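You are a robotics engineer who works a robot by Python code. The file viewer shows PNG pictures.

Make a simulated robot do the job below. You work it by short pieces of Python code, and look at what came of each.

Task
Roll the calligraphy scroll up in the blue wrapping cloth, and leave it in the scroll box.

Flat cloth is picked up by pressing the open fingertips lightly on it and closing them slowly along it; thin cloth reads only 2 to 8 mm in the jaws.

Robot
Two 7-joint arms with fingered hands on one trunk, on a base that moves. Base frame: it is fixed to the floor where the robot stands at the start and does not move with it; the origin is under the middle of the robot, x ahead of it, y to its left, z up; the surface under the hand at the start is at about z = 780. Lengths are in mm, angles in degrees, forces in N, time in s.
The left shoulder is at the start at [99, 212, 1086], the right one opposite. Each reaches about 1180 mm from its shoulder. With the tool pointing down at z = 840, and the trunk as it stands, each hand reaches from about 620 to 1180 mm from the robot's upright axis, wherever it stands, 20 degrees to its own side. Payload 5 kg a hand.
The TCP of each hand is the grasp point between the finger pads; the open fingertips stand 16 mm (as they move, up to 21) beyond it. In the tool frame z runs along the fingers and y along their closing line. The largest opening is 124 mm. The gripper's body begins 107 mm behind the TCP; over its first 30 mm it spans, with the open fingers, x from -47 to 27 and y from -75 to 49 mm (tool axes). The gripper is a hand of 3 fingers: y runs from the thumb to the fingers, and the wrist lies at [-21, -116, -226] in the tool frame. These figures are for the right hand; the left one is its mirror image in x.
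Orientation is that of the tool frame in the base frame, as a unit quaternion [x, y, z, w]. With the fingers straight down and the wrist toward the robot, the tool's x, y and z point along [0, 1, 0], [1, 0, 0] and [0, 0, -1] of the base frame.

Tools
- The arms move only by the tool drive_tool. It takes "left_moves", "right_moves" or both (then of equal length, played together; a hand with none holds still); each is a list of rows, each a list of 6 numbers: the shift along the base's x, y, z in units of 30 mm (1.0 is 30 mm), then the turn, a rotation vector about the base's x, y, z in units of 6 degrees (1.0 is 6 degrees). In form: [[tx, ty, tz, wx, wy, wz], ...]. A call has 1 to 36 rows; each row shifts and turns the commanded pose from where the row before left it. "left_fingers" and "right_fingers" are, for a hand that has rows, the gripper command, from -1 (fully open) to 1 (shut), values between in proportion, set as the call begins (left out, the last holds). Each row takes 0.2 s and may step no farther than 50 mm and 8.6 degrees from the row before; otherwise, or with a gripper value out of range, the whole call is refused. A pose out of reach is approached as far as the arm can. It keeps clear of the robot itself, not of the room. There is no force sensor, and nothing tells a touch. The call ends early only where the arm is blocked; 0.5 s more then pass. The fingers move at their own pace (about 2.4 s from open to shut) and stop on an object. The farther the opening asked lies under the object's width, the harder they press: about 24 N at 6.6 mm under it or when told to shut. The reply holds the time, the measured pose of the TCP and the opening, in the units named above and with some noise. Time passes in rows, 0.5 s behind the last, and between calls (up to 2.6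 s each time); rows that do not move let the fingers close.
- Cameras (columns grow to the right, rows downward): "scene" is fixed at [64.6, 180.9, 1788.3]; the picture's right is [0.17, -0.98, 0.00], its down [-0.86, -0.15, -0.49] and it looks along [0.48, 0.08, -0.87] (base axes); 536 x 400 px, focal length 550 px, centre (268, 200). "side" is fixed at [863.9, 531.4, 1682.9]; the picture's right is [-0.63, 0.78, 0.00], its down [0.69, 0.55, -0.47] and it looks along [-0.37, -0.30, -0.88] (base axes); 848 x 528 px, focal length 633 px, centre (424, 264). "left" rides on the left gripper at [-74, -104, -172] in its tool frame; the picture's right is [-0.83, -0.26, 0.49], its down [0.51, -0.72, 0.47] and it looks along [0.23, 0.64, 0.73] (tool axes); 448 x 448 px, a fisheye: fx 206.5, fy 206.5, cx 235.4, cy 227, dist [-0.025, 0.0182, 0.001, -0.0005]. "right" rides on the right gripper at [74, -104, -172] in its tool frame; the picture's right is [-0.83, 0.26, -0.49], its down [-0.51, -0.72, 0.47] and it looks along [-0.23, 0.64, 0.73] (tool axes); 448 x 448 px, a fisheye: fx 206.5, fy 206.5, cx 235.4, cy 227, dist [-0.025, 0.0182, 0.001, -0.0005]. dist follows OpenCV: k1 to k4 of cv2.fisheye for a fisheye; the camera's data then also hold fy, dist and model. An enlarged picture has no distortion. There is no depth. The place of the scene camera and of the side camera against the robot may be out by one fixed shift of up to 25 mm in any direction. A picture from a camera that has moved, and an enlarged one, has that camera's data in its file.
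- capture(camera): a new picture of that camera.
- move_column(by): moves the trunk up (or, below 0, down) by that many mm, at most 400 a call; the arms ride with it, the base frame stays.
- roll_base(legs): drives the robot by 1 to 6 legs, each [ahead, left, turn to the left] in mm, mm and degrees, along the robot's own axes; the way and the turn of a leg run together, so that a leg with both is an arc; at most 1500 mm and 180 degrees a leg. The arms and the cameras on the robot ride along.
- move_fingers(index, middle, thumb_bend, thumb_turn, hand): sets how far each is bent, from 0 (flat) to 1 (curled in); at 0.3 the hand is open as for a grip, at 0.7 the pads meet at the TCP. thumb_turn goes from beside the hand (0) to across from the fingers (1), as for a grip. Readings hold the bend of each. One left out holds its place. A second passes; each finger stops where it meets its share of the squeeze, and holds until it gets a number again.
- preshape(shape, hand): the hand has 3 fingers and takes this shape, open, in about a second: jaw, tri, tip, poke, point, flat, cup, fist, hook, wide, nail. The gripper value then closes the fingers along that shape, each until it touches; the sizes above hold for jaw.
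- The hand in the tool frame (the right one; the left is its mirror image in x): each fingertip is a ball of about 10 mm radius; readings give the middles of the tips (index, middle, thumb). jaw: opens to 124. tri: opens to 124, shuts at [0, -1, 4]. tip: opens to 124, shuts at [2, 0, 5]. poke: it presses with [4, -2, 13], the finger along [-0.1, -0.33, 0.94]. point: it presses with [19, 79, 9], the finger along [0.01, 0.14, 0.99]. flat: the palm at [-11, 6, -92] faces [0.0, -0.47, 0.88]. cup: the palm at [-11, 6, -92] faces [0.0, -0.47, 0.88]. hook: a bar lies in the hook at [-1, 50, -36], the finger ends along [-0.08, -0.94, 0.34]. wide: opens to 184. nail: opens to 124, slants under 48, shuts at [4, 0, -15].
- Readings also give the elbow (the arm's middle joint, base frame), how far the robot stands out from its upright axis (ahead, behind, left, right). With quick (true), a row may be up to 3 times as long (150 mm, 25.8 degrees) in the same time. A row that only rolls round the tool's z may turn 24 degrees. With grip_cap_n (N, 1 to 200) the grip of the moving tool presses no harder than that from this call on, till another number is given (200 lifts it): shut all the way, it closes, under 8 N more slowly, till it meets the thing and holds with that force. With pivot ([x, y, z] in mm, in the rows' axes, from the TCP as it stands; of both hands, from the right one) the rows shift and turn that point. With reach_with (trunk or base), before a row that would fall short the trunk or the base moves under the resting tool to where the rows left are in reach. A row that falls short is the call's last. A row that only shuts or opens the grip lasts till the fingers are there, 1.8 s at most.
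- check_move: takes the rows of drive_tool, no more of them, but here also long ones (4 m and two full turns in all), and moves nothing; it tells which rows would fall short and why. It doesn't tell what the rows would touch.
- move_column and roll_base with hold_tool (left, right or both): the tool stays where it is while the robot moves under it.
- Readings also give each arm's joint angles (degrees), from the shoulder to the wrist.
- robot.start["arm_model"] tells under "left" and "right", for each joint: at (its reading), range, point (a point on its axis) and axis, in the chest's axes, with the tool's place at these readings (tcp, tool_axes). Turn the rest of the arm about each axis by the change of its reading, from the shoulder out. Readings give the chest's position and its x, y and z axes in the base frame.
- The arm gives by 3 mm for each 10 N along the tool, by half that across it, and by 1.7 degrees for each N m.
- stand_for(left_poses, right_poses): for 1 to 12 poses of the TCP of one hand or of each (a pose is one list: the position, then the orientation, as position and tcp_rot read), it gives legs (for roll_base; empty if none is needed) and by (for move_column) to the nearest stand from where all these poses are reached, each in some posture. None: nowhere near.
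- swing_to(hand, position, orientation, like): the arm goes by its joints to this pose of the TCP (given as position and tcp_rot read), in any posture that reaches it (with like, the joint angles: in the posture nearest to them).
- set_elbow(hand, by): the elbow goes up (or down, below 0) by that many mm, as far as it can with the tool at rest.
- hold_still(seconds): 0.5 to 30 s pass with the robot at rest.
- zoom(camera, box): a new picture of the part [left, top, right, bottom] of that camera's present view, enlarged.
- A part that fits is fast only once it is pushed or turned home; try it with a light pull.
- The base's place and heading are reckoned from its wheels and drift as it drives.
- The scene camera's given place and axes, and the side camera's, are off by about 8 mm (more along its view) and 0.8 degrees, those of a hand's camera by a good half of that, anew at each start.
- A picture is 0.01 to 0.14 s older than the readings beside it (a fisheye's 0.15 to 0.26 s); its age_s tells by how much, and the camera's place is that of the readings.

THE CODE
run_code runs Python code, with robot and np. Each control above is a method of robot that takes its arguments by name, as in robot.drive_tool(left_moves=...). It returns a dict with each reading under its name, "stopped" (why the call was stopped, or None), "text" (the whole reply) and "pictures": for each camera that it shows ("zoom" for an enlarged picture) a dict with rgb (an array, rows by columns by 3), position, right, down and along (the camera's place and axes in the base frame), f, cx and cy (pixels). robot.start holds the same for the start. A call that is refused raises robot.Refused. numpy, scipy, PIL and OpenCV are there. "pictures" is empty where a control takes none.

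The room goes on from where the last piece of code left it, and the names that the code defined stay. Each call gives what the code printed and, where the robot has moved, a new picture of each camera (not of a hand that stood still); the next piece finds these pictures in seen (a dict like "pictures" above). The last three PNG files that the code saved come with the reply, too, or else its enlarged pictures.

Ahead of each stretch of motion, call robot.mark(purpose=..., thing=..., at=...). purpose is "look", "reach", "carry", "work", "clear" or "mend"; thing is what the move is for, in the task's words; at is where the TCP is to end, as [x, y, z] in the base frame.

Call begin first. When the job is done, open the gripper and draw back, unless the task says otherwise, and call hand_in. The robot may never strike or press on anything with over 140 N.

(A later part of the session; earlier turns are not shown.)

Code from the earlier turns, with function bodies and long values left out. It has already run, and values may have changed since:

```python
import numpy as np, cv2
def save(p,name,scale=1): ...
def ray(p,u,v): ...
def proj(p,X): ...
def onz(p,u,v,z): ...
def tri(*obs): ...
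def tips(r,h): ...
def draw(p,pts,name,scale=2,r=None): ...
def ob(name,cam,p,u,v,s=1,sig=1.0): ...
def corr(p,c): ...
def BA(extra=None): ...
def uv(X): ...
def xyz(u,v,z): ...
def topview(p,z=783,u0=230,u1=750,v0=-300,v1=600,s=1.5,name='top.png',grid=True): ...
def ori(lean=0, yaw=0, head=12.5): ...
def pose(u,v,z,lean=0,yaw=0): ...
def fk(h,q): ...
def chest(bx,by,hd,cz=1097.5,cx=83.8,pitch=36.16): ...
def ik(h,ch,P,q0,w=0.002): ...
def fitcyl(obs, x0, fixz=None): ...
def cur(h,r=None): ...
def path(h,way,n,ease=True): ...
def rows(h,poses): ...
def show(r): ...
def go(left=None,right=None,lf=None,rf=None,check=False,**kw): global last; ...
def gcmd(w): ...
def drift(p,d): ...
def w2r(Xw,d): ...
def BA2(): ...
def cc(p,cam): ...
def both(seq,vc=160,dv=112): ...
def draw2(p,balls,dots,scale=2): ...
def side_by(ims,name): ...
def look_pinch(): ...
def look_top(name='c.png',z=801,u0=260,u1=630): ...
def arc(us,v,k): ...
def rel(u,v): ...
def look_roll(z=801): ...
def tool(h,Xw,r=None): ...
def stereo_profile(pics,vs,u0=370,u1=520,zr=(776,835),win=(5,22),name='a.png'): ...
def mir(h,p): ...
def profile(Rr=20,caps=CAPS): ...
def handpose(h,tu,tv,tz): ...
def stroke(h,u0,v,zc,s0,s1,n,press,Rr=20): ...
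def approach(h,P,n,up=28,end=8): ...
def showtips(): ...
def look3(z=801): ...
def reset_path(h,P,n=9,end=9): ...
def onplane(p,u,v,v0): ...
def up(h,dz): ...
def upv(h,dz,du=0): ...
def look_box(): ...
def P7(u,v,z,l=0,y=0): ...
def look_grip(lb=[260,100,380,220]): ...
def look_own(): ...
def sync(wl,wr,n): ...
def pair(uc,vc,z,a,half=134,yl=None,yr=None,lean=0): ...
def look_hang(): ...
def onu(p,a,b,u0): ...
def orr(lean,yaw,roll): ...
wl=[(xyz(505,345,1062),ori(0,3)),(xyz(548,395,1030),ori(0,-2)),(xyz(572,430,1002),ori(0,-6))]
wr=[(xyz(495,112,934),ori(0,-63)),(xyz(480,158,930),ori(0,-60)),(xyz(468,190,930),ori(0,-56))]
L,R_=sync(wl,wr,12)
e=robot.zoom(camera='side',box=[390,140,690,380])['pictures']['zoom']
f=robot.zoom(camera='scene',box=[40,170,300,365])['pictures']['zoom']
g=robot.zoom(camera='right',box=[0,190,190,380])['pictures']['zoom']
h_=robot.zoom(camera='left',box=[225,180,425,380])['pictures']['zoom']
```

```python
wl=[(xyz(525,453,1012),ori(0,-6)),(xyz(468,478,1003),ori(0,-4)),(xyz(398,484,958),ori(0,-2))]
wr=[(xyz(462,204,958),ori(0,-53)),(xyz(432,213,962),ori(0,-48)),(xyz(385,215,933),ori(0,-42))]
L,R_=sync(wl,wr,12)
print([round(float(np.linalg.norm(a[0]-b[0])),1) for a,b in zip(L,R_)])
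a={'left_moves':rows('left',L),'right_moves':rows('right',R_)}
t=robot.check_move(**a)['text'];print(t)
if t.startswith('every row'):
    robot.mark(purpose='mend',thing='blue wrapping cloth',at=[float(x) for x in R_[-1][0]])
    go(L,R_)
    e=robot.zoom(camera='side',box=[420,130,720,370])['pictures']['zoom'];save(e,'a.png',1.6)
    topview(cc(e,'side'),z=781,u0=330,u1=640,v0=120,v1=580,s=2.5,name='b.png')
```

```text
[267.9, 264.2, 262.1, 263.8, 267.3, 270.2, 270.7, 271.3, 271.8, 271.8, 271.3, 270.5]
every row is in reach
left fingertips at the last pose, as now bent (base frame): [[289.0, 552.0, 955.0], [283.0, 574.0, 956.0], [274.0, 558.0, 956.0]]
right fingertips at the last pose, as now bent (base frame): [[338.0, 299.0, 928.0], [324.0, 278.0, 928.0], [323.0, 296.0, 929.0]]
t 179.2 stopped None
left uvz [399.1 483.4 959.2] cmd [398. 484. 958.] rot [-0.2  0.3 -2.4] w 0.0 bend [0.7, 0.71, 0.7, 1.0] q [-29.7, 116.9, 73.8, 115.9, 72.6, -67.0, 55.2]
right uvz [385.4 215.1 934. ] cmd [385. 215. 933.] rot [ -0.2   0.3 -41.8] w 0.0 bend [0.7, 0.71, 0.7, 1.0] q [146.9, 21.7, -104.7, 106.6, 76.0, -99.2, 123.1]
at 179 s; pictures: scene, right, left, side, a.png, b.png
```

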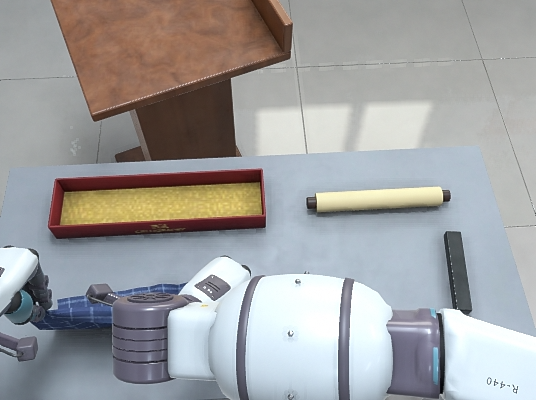

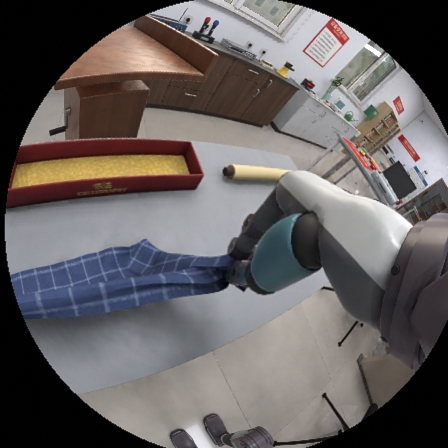

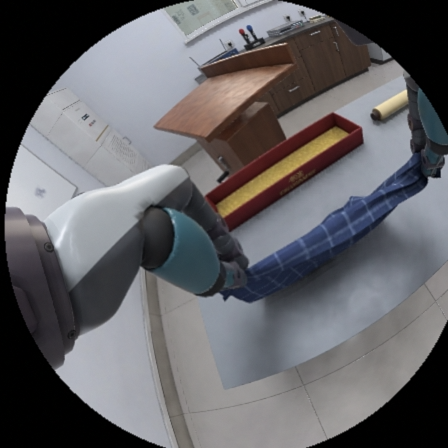

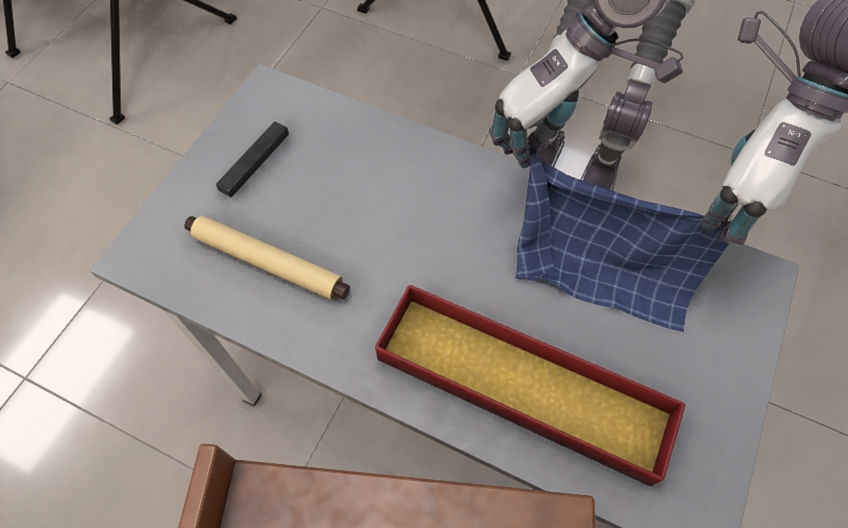

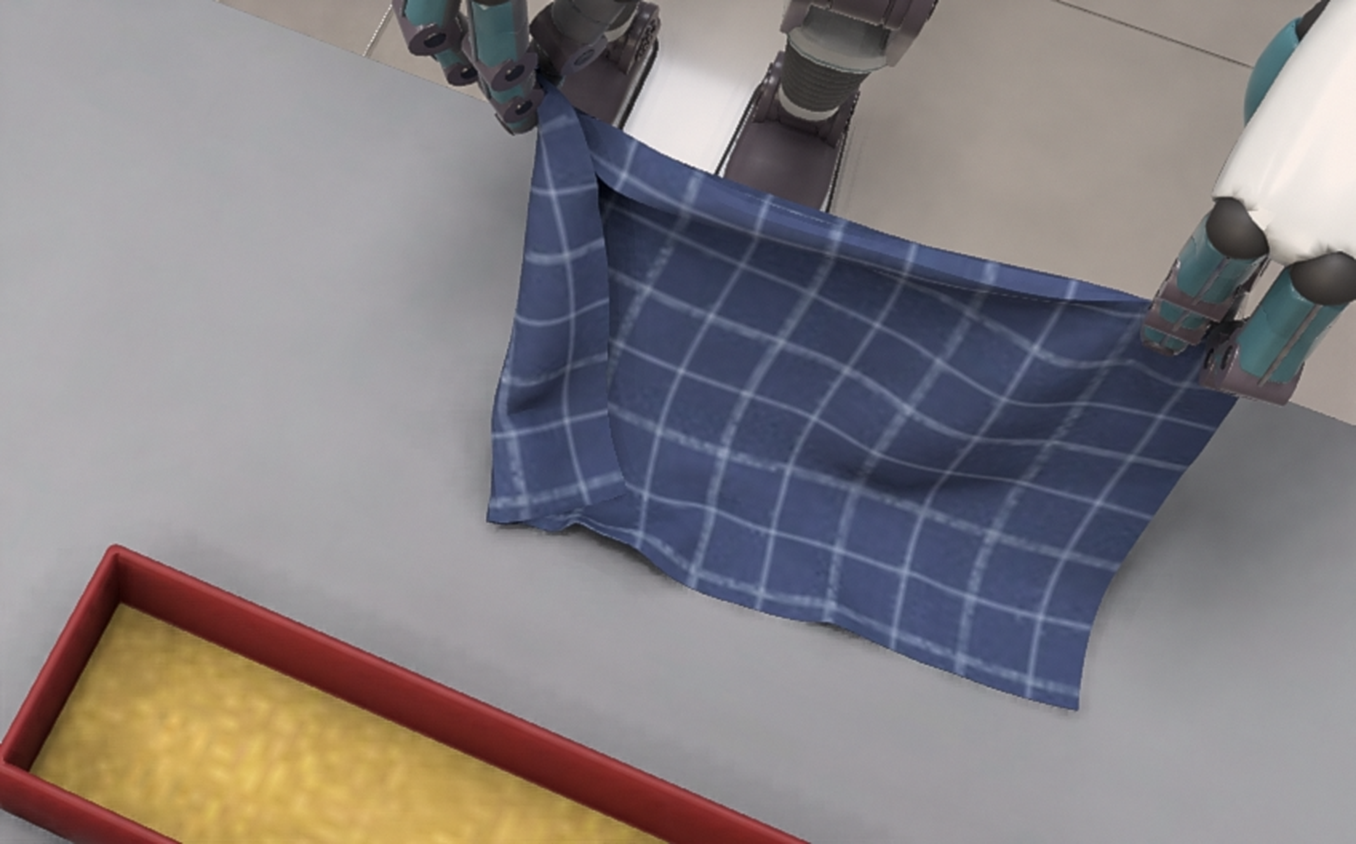

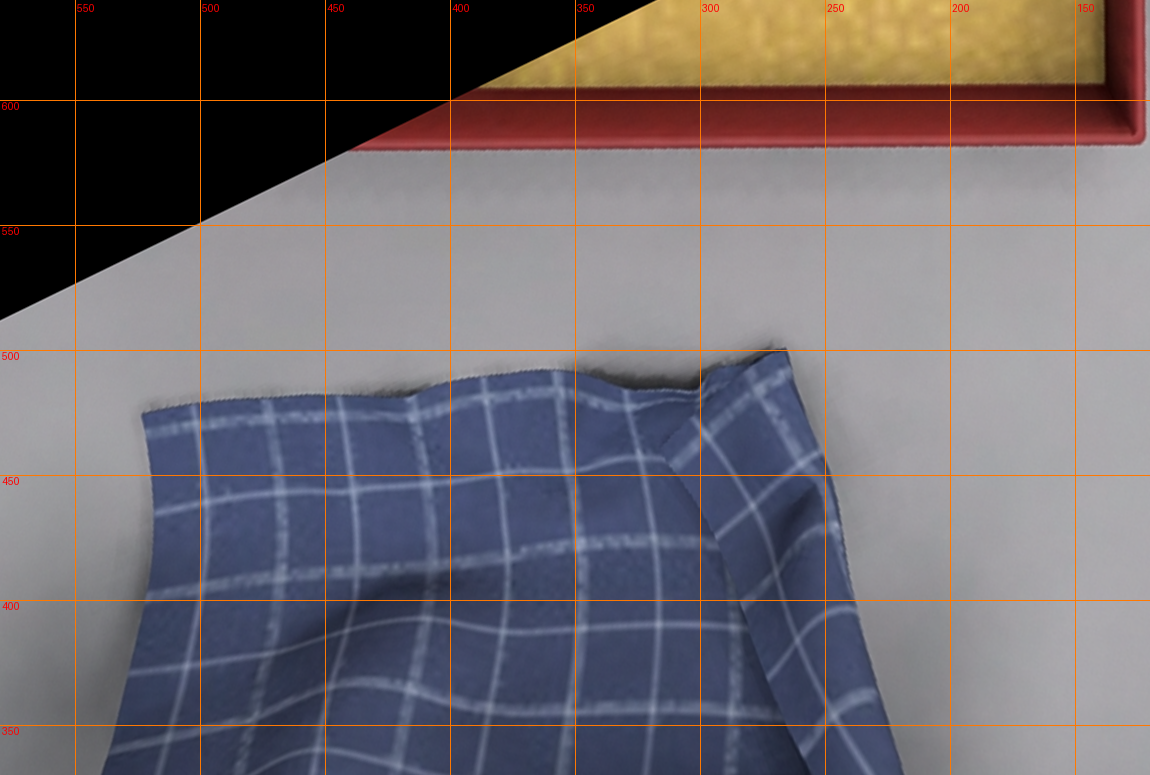

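```python
wl=[(xyz(455,465,1015),ori(0,-2)),(xyz(520,415,1058),ori(0,0)),(xyz(572,375,1078),ori(0,0))]
wr=[(xyz(445,198,1000),ori(0,-48)),(xyz(512,148,1032),ori(0,-58)),(xyz(566,110,1030),ori(0,-68))]
L,R_=sync(wl,wr,14)
print([round(float(np.linalg.norm(a[0]-b[0])),1) for a,b in zip(L,R_)])
a={'left_moves':rows('left',L),'right_moves':rows('right',R_)}
t=robot.check_move(**a)['text'];print(t)
print([j['range'] for j in robot.start['arm_model']['right']['joints']] if 'joints' in robot.start['arm_model']['right'] else robot.start['arm_model']['right'])
```

```text
[270.3, 269.9, 269.4, 268.7, 267.9, 267.3, 267.3, 267.7, 268.1, 268.5, 268.8, 269.1, 269.2, 269.4]
every row is in reach
left fingertips at the last pose, as now bent (base frame): [[483.0, 484.0, 1075.0], [476.0, 506.0, 1076.0], [467.0, 489.0, 1076.0]]
right fingertips at the last pose, as now bent (base frame): [[540.0, 231.0, 1025.0], [518.0, 219.0, 1025.0], [524.0, 235.0, 1026.0]]
{'at': [120.61, 17.43, -59.11, 111.35, 54.43, -115.17, 74.38], 'range': [[-66.0, 170.0], [-23.0, 147.0], [-147.0, 147.0], [2.0, 144.0], [-164.0, 164.0], [-115.0, 115.0], [-172.0, 172.0]], 'point': [[20.0, -127.9, 0.0], [20.0, -211.7, 0.0], [137.8, -254.7, 69.7], [411.4, -325.7, 253.0], [390.8, -201.8, 327.1], [289.8, 60.0, 434.1], [342.4, 60.0, 418.2]], 'axis': [[0.0, -1.0, 0.0], [0.5092, 0.0, -0.8607], [0.8211, -0.2996, 0.4858], [-0.5693, -0.4897, 0.6603], [-0.3363, 0.8717, 0.3565], [0.279, -0.2693, 0.9218], [0.9571, -0.0001, -0.2897]], 'slides': [False, False, False, False, False, False, False], 'tcp': [516.3, 81.3, 320.4], 'tool_axes': [[0.0001, 1.0, 0.0001], [0.8074, -0.0001, 0.5901], [0.5901, 0.0, -0.8074]]}
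at 182 s; pictures: scene, side
```

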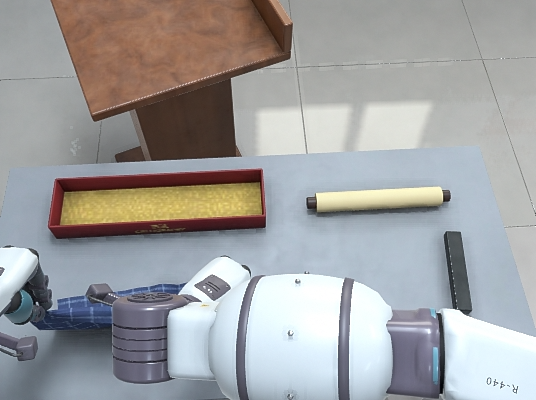

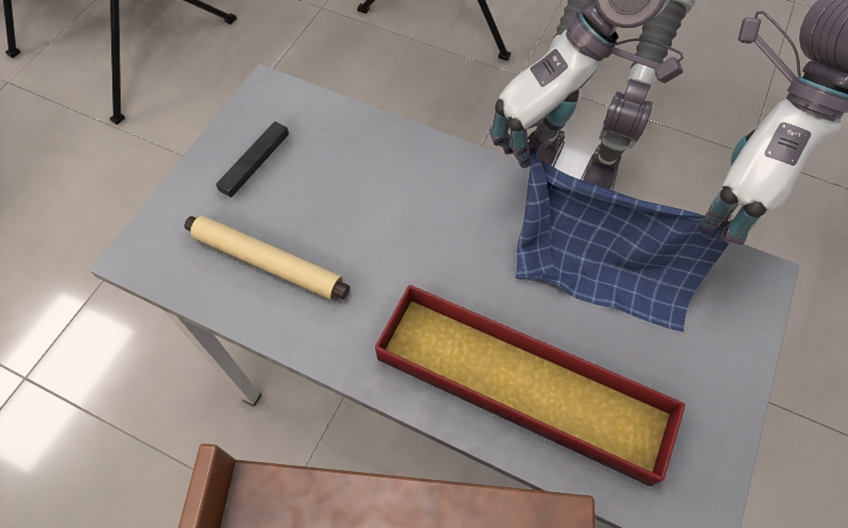

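```python
wl=[(xyz(455,467,1018),ori(0,-2)),(xyz(515,418,1066),ori(0,0)),(xyz(566,372,1092),ori(0,0))]
wr=[(xyz(445,200,1005),ori(0,-48)),(xyz(508,150,1042),ori(0,-58)),(xyz(562,108,1036),ori(0,-68))]
L,R_=sync(wl,wr,14)
print([round(float(np.linalg.norm(a[0]-b[0])),1) for a,b in zip(L,R_)])
a={'left_moves':rows('left',L),'right_moves':rows('right',R_)}
t=robot.check_move(**a)['text'];print(t)
if t.startswith('every row'):
    robot.mark(purpose='mend',thing='blue wrapping cloth',at=[float(x) for x in R_[-1][0]])
    go(L,R_)
    e=robot.zoom(camera='side',box=[380,160,680,400])['pictures']['zoom'];save(e,'a.png',1.6)
    f=robot.zoom(camera='scene',box=[60,150,320,345])['pictures']['zoom'];save(f,'b.png',2)
```

```text
[270.3, 269.9, 269.4, 268.7, 267.9, 267.2, 267.4, 268.2, 268.9, 269.3, 269.4, 269.5, 269.7, 269.9]
every row is in reach
left fingertips at the last pose, as now bent (base frame): [[478.0, 479.0, 1089.0], [471.0, 501.0, 1090.0], [462.0, 485.0, 1090.0]]
right fingertips at the last pose, as now bent (base frame): [[536.0, 228.0, 1031.0], [514.0, 216.0, 1031.0], [520.0, 232.0, 1032.0]]
t 188.0 stopped None
left uvz [ 566.4  370.7 1094. ] cmd [ 566.  372. 1092.] rot [ 0.   0.  -0.5] w 0.0 bend [0.7, 0.71, 0.7, 1.0] q [-28.7, 143.3, 78.9, 82.7, 82.6, -70.9, 47.8]
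right uvz [ 562.7  107.5 1036.5] cmd [ 562.  108. 1036.] rot [ -0.3   0.2 -67.8] w 0.0 bend [0.7, 0.71, 0.7, 1.0] q [147.8, 16.7, -105.6, 69.0, 79.0, -105.6, 112.4]
at 189 s; pictures: scene, right, left, side, a.png, b.png
```

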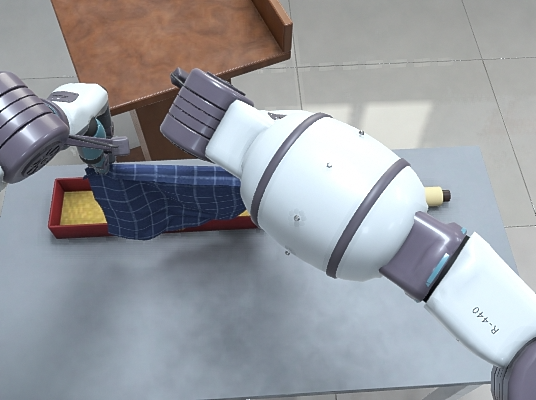

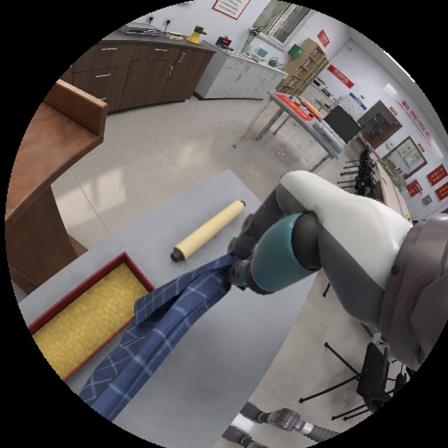

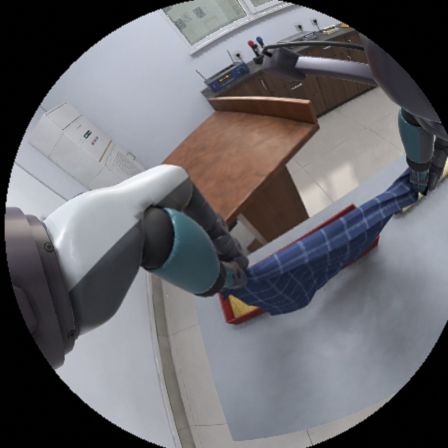

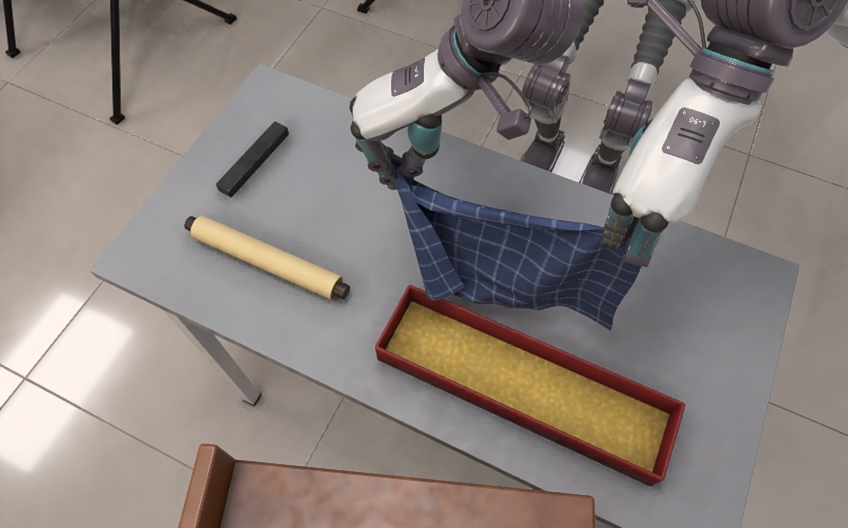

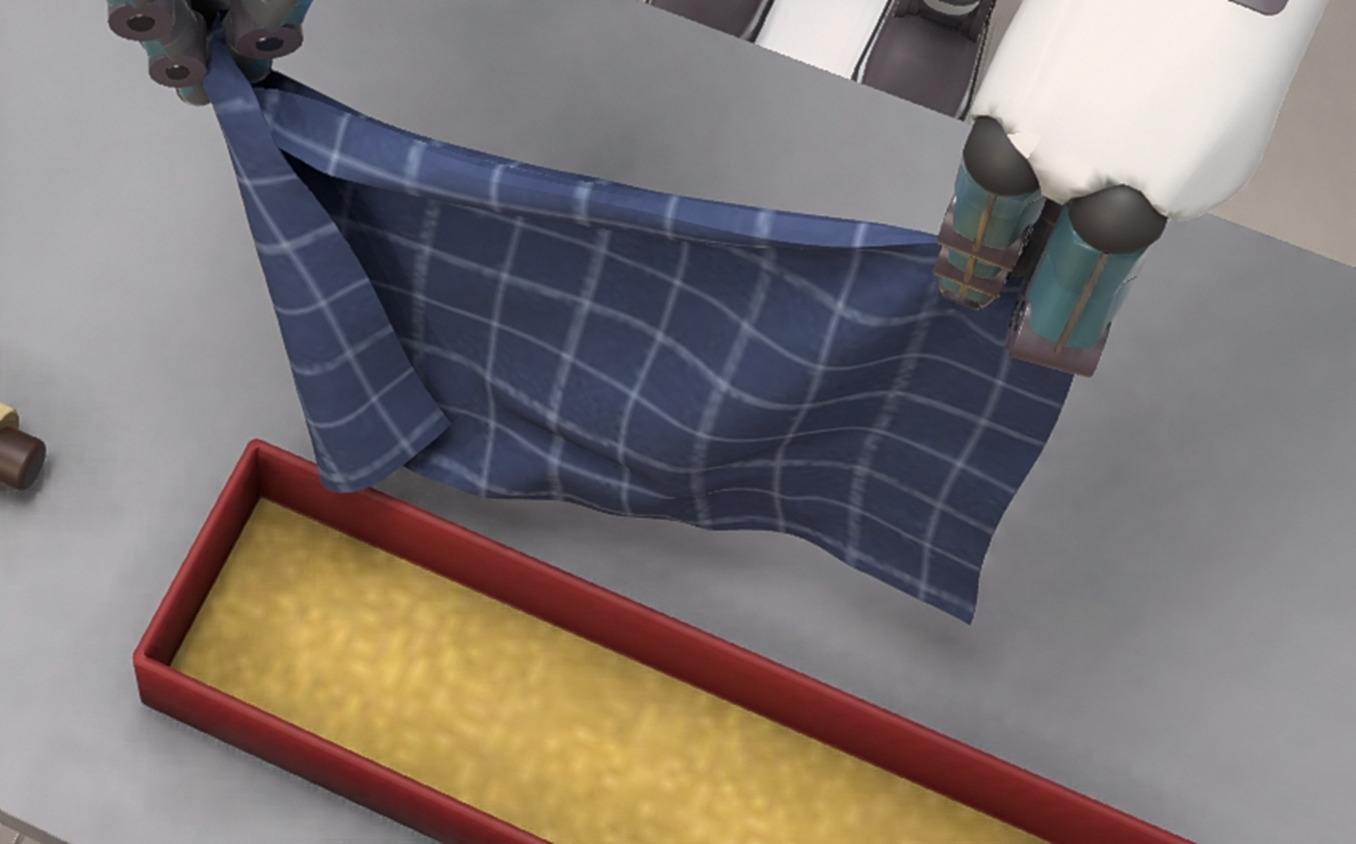

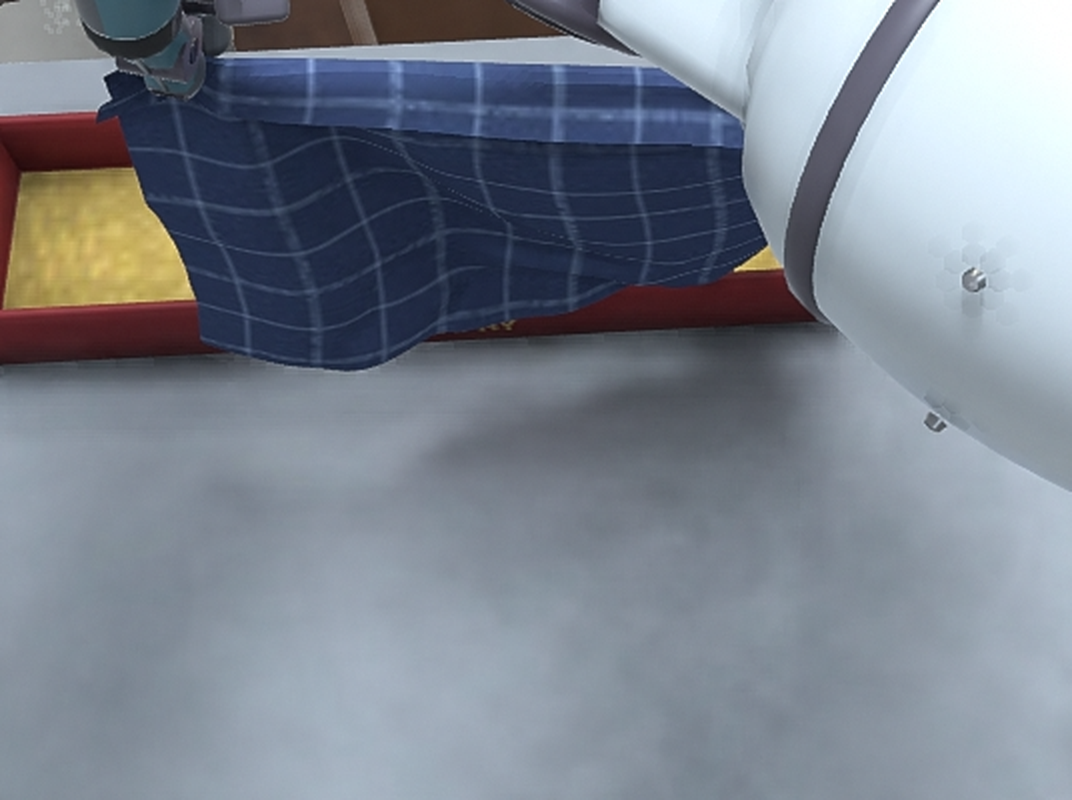

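```python
wl=[(xyz(560,378,1068),ori(0,0)),(xyz(560,420,1046),ori(0,0)),(xyz(566,470,1012),ori(0,-3))]
wr=[(xyz(546,119,998),ori(0,-68)),(xyz(540,159,982),ori(0,-66)),(xyz(534,205,976),ori(0,-62))]
L,R_=sync(wl,wr,14)
print([round(float(np.linalg.norm(a[0]-b[0])),1) for a,b in zip(L,R_)])
a={'left_moves':rows('left',L),'right_moves':rows('right',R_)}
t=robot.check_move(**a)['text'];print(t)
if t.startswith('every row'):
    robot.mark(purpose='mend',thing='blue wrapping cloth',at=[float(x) for x in R_[-1][0]])
    go(L,R_)
    e=robot.zoom(camera='side',box=[410,160,710,400])['pictures']['zoom'];save(e,'a.png',1.6)
    topview(cc(e,'side'),z=781,u0=400,u1=640,v0=120,v1=580,s=2.5,name='b.png')
```

```text
[270.1, 270.2, 269.9, 269.0, 268.0, 268.2, 269.1, 269.5, 269.3, 269.2, 269.1, 269.1, 269.2, 269.3]
every row is in reach
left fingertips at the last pose, as now bent (base frame): [[456.0, 575.0, 1009.0], [451.0, 597.0, 1009.0], [441.0, 581.0, 1010.0]]
right fingertips at the last pose, as now bent (base frame): [[488.0, 318.0, 971.0], [467.0, 303.0, 971.0], [472.0, 321.0, 972.0]]
t 195.2 stopped None
left uvz [ 566.   470.4 1014.5] cmd [ 566.  470. 1012.] rot [ 0.1  0.2 -3.2] w 0.0 bend [0.7, 0.71, 0.7, 1.0] q [-33.2, 133.5, 77.0, 86.1, 81.2, -63.8, 40.0]
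right uvz [535.6 204.  976.1] cmd [534. 205. 976.] rot [ -0.5   0.1 -62.2] w 0.0 bend [0.7, 0.71, 0.7, 1.0] q [144.7, 11.1, -105.6, 73.2, 78.8, -103.6, 118.2]
at 195 s; pictures: scene, right, left, side, a.png, b.png
```

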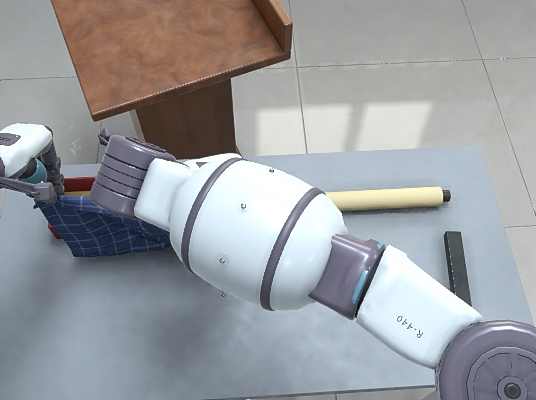

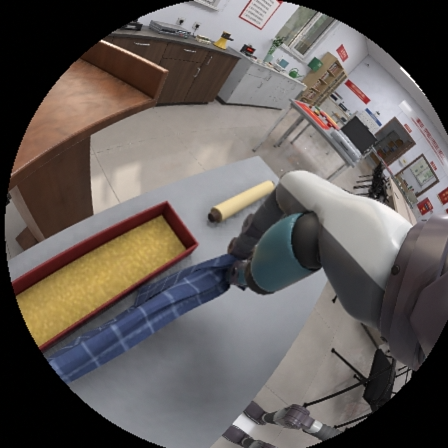

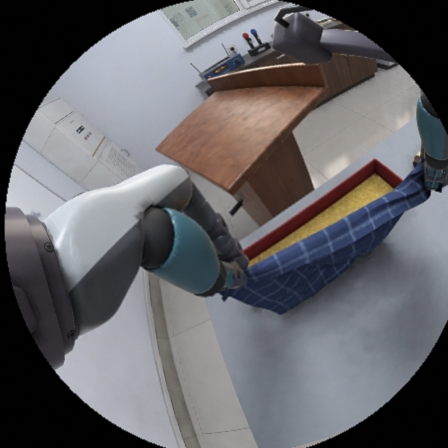

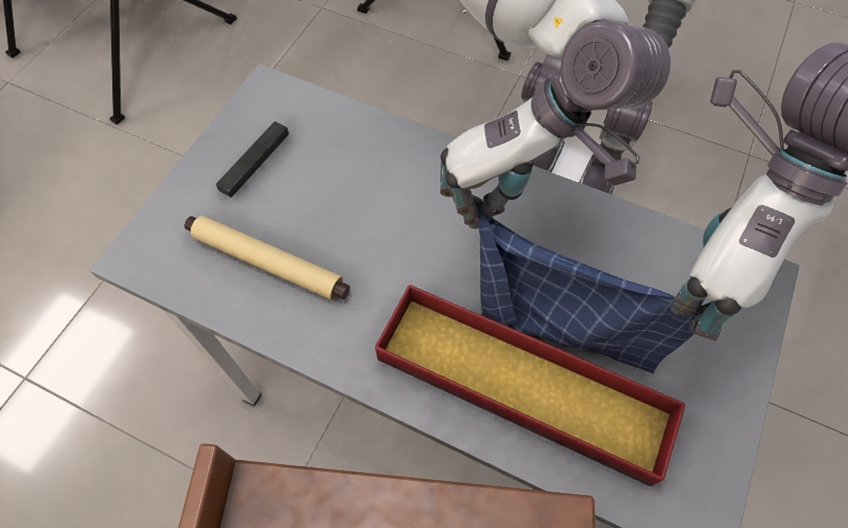

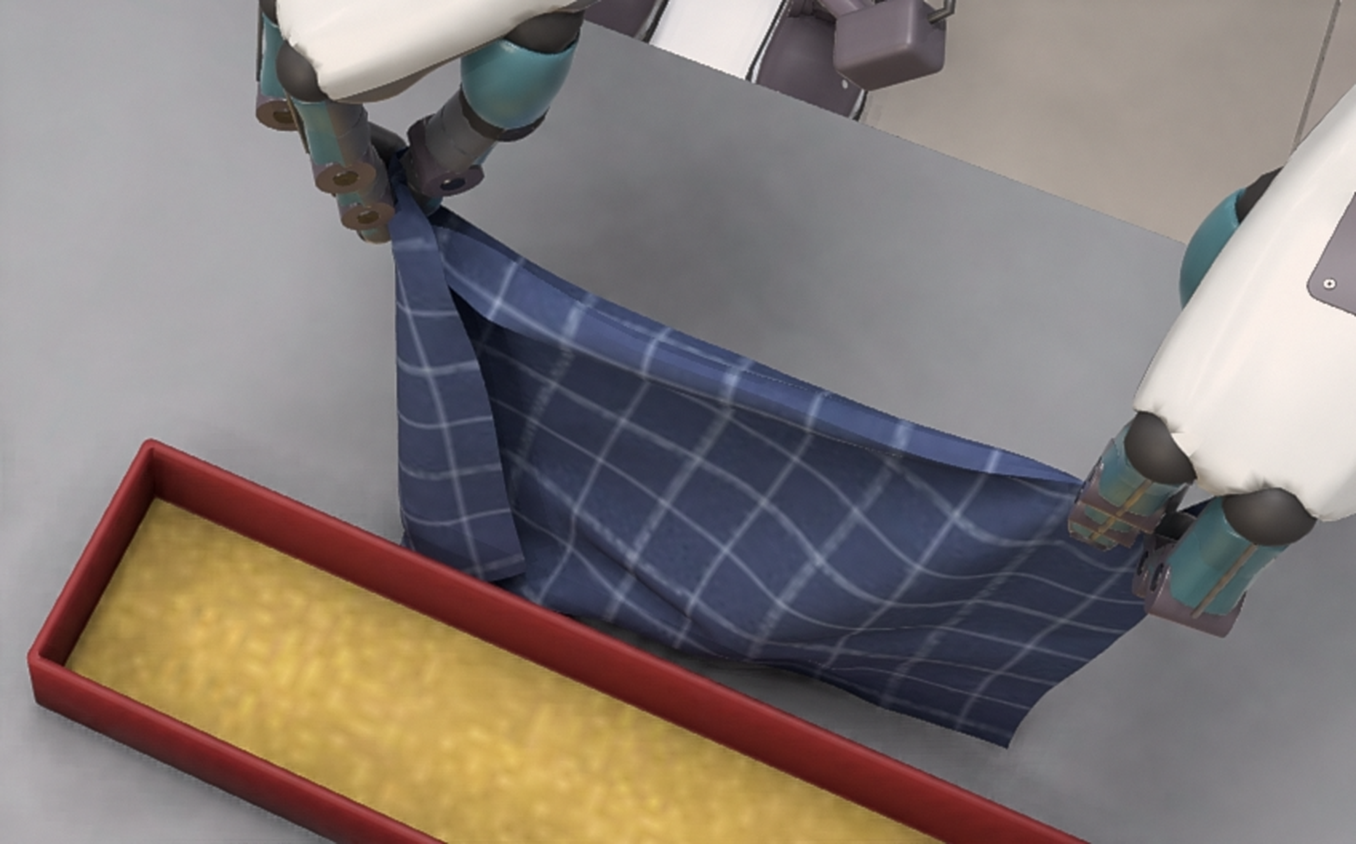

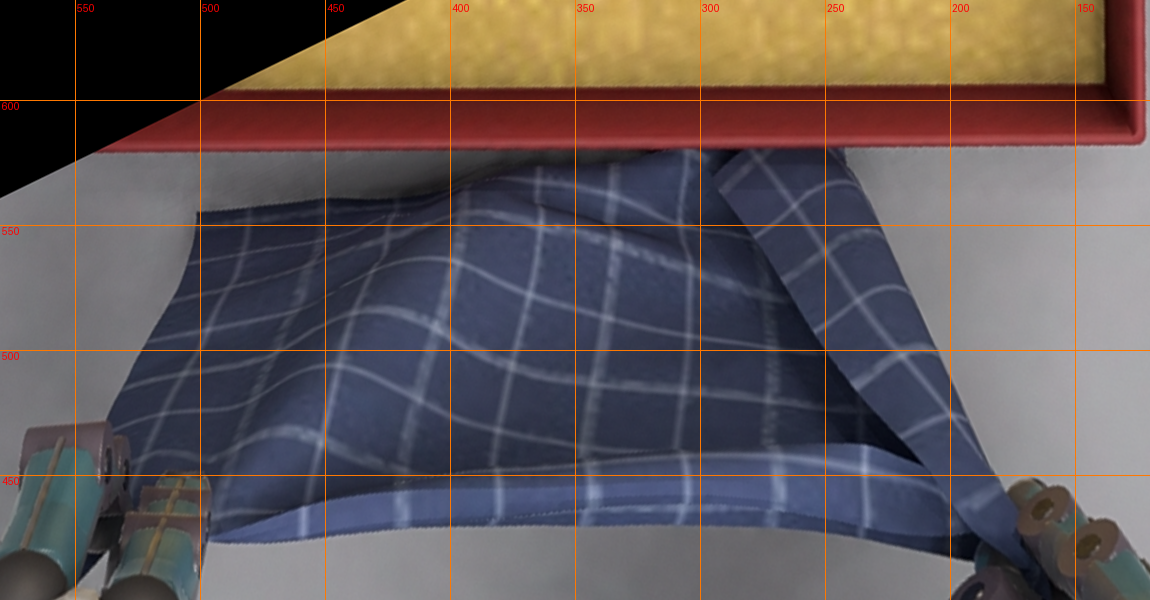

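```python
wl=[(xyz(510,471,985),ori(0,-2)),(xyz(445,471,922),ori(0,-1)),(xyz(385,471,858),ori(0,0)),(xyz(328,471,801),ori(0,0))]
wr=[(xyz(490,204,958),ori(0,-58)),(xyz(432,203,908),ori(0,-51)),(xyz(373,202,853),ori(0,-44)),(xyz(316,202,801),ori(0,-38))]
L,R_=sync(wl,wr,16)
print([round(float(np.linalg.norm(a[0]-b[0])),1) for a,b in zip(L,R_)])
a={'left_moves':rows('left',L),'right_moves':rows('right',R_)}
t=robot.check_move(**a)['text'];print(t)
def look_top(name='c.png',z=781,u0=260,u1=630,v0=120,v1=570):
    a=robot.zoom(camera='side',box=[440,150,760,400])['pictures']['zoom'];b=robot.zoom(camera='scene',box=[0,190,280,400])['pictures']['zoom']
    side_by([topview(cc(a,'side'),z=z,u0=u0,u1=u1,v0=v0,v1=v1,s=2,name=None),topview(cc(b,'scene'),z=z,u0=u0,u1=u1,v0=v0,v1=v1,s=2,name=None)],name)
    return a,b
if t.startswith('every row'):
    robot.mark(purpose='mend',thing='blue wrapping cloth',at=[float(x) for x in R_[-1][0]])
    go(L,R_)
    a,b=look_top();save(a,'a.png',1.6)
```

```text
[269.3, 269.2, 269.2, 269.1, 268.9, 268.8, 268.7, 268.7, 268.9, 269.2, 269.3, 269.4, 269.4, 269.4, 269.3, 269.3]
every row is in reach
left fingertips at the last pose, as now bent (base frame): [[224.0, 524.0, 798.0], [217.0, 546.0, 798.0], [209.0, 530.0, 799.0]]
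right fingertips at the last pose, as now bent (base frame): [[274.0, 272.0, 796.0], [261.0, 250.0, 796.0], [258.0, 268.0, 797.0]]
t 201.6 stopped None
left uvz [327.7 470.6 802.7] cmd [328. 471. 801.] rot [-0.2  0.  -0.1] w 0.0 bend [0.7, 0.71, 0.7, 1.0] q [-41.5, 113.1, 67.4, 127.6, 51.3, -62.8, 72.4]
right uvz [317.5 203.9 802.1] cmd [316. 202. 801.] rot [ -0.4   0.1 -38.2] w 0.0 bend [0.7, 0.71, 0.7, 1.0] q [138.9, 23.0, -111.3, 118.1, 66.0, -95.8, 133.7]
at 202 s; pictures: scene, right, left, side, c.png, a.png
```

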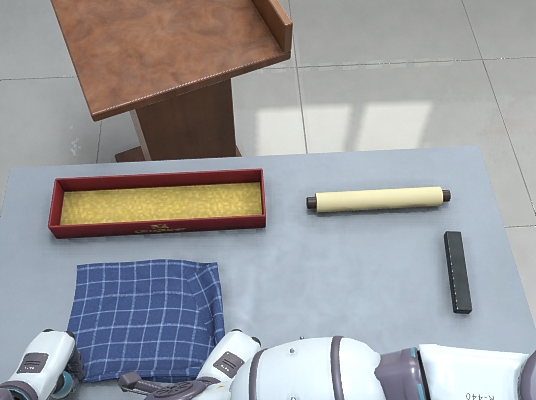

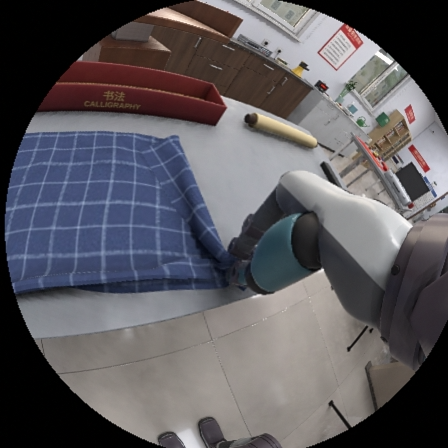

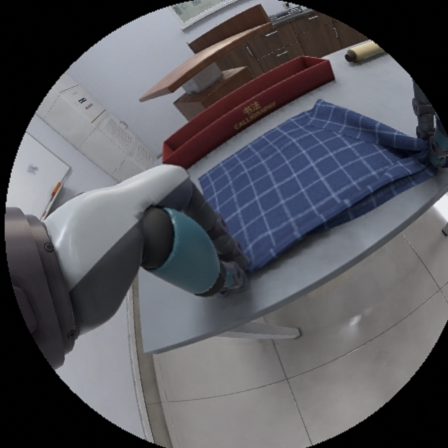

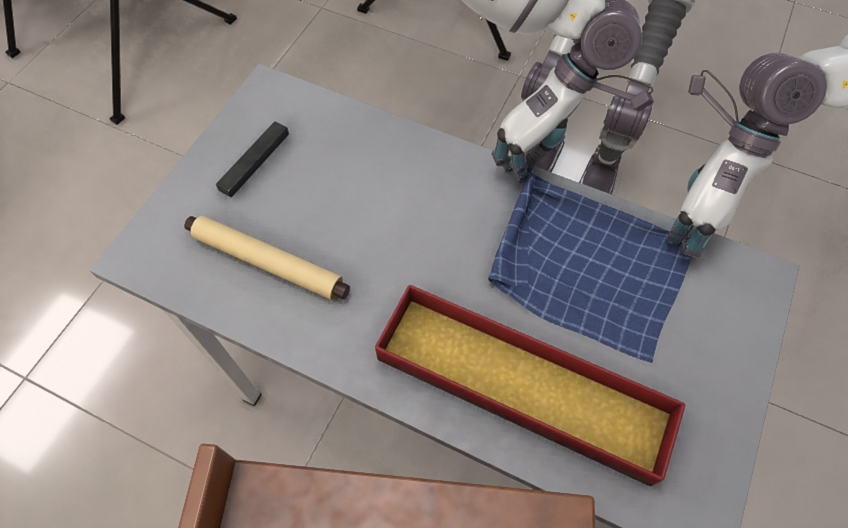

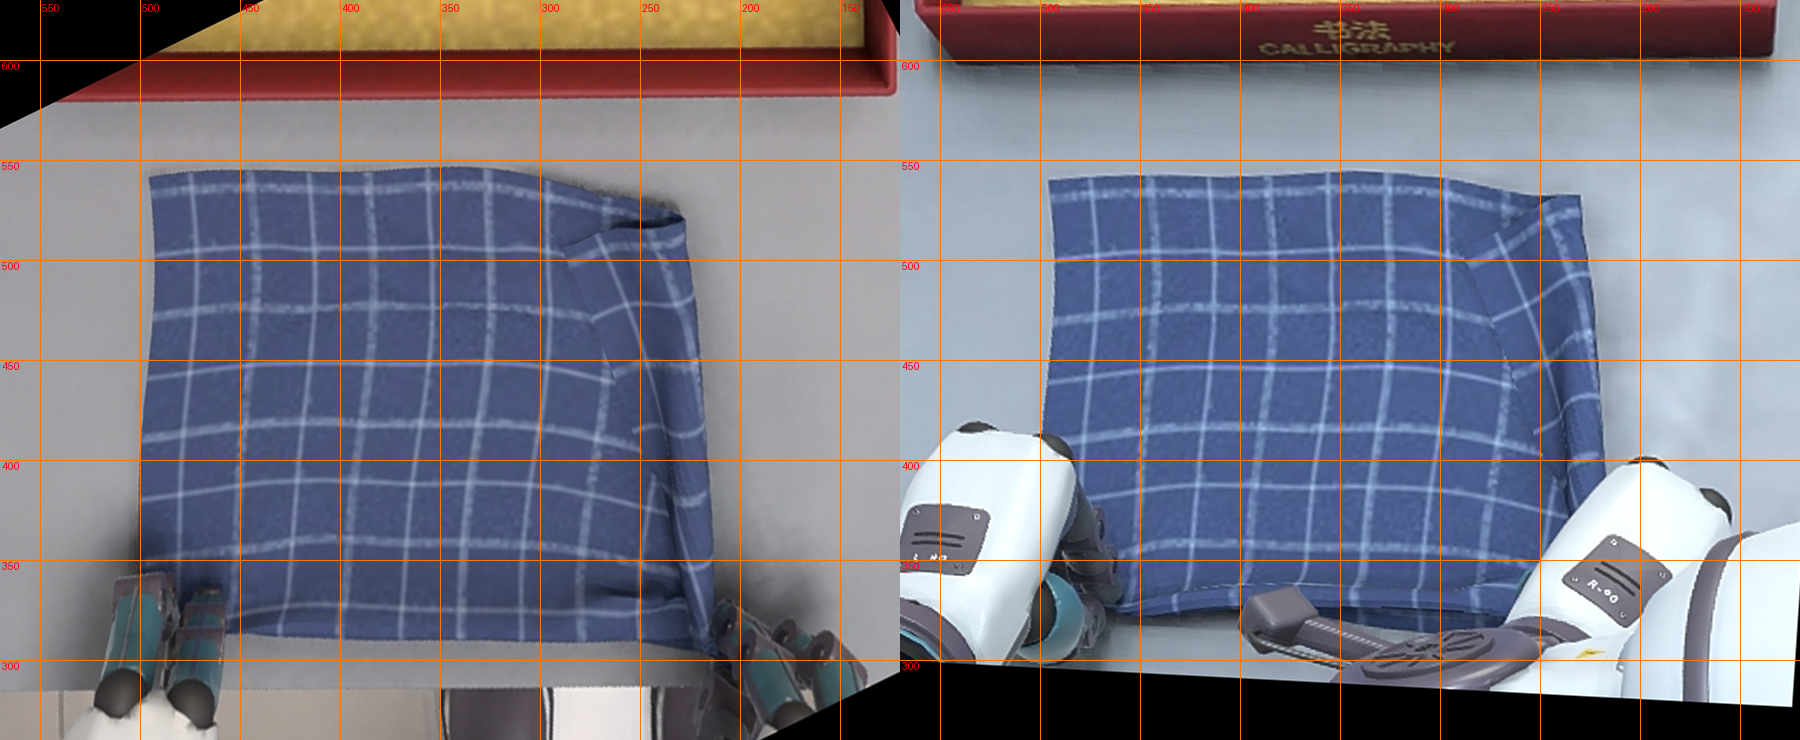

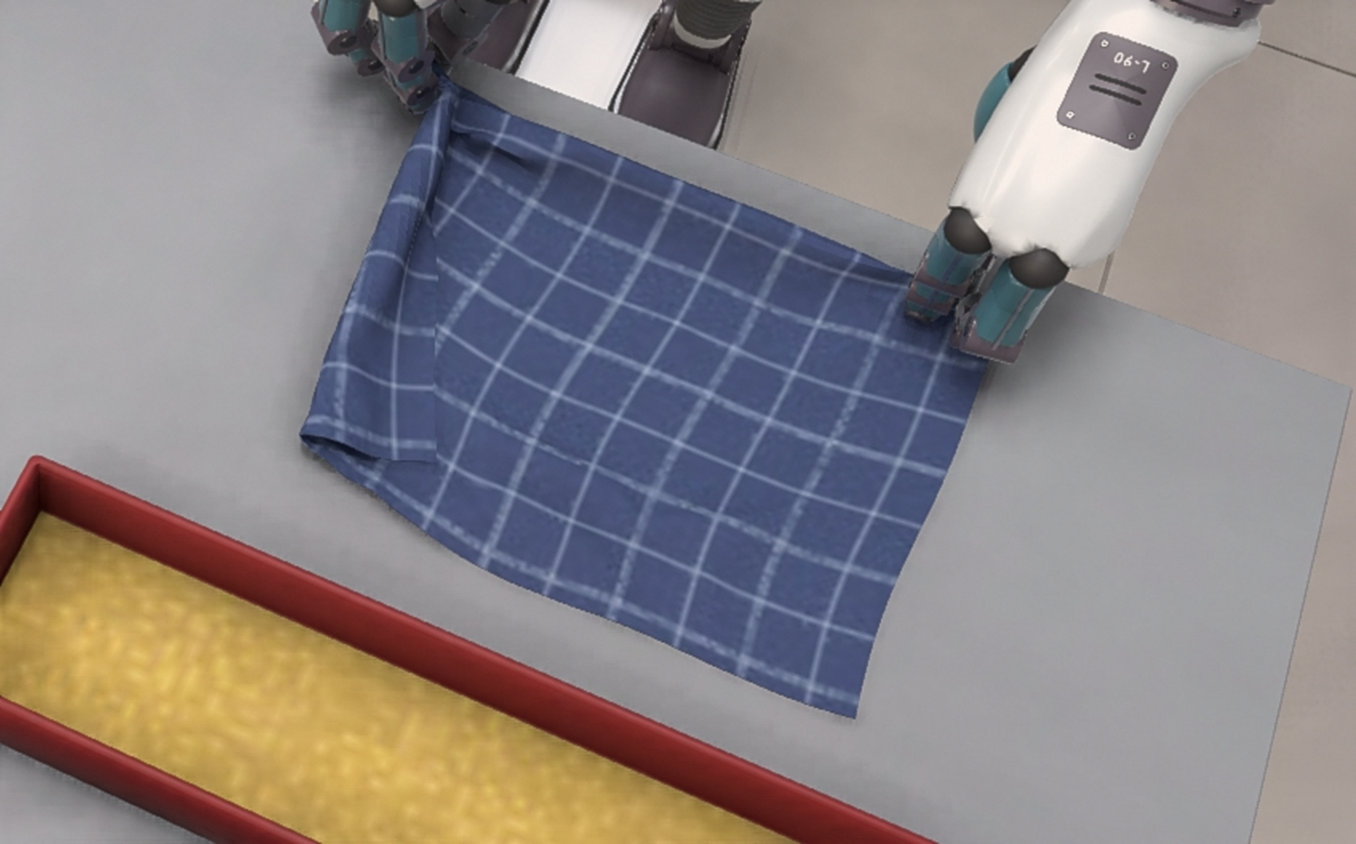

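```python
g=robot.zoom(camera='right',box=[110,170,270,330])['pictures']['zoom'];h_=robot.zoom(camera='left',box=[330,90,448,208])['pictures']['zoom']
side_by([draw2(h_,[],[],1.8),draw2(g,[],[],1.8)],'a.png')
g2=robot.zoom(camera='right',box=[10,190,170,350])['pictures']['zoom'];h2=robot.zoom(camera='left',box=[200,170,350,320])['pictures']['zoom']
side_by([draw2(h2,[],[],1.8),draw2(g2,[],[],1.8)],'b.png')
s_=robot.zoom(camera='side',box=[470,150,630,310])['pictures']['zoom'];save(s_,'c.png',1.7)
showtips()
```

```text
left tips [[331.5, 464.3, 797.5], [330.3, 486.6, 796.9], [317.7, 472.2, 798.9]] [[-6.3, 3.8, 5.2], [16.0, 2.6, 5.8], [1.6, -10.0, 3.8]]
right tips [[326.7, 208.7, 796.6], [309.4, 189.5, 796.9], [310.3, 206.7, 797.8]] [[9.5, 4.3, 5.4], [-16.3, 2.6, 5.3], [-2.2, -7.3, 4.3]]
at 202 s; pictures: a.png, b.png, c.png
```

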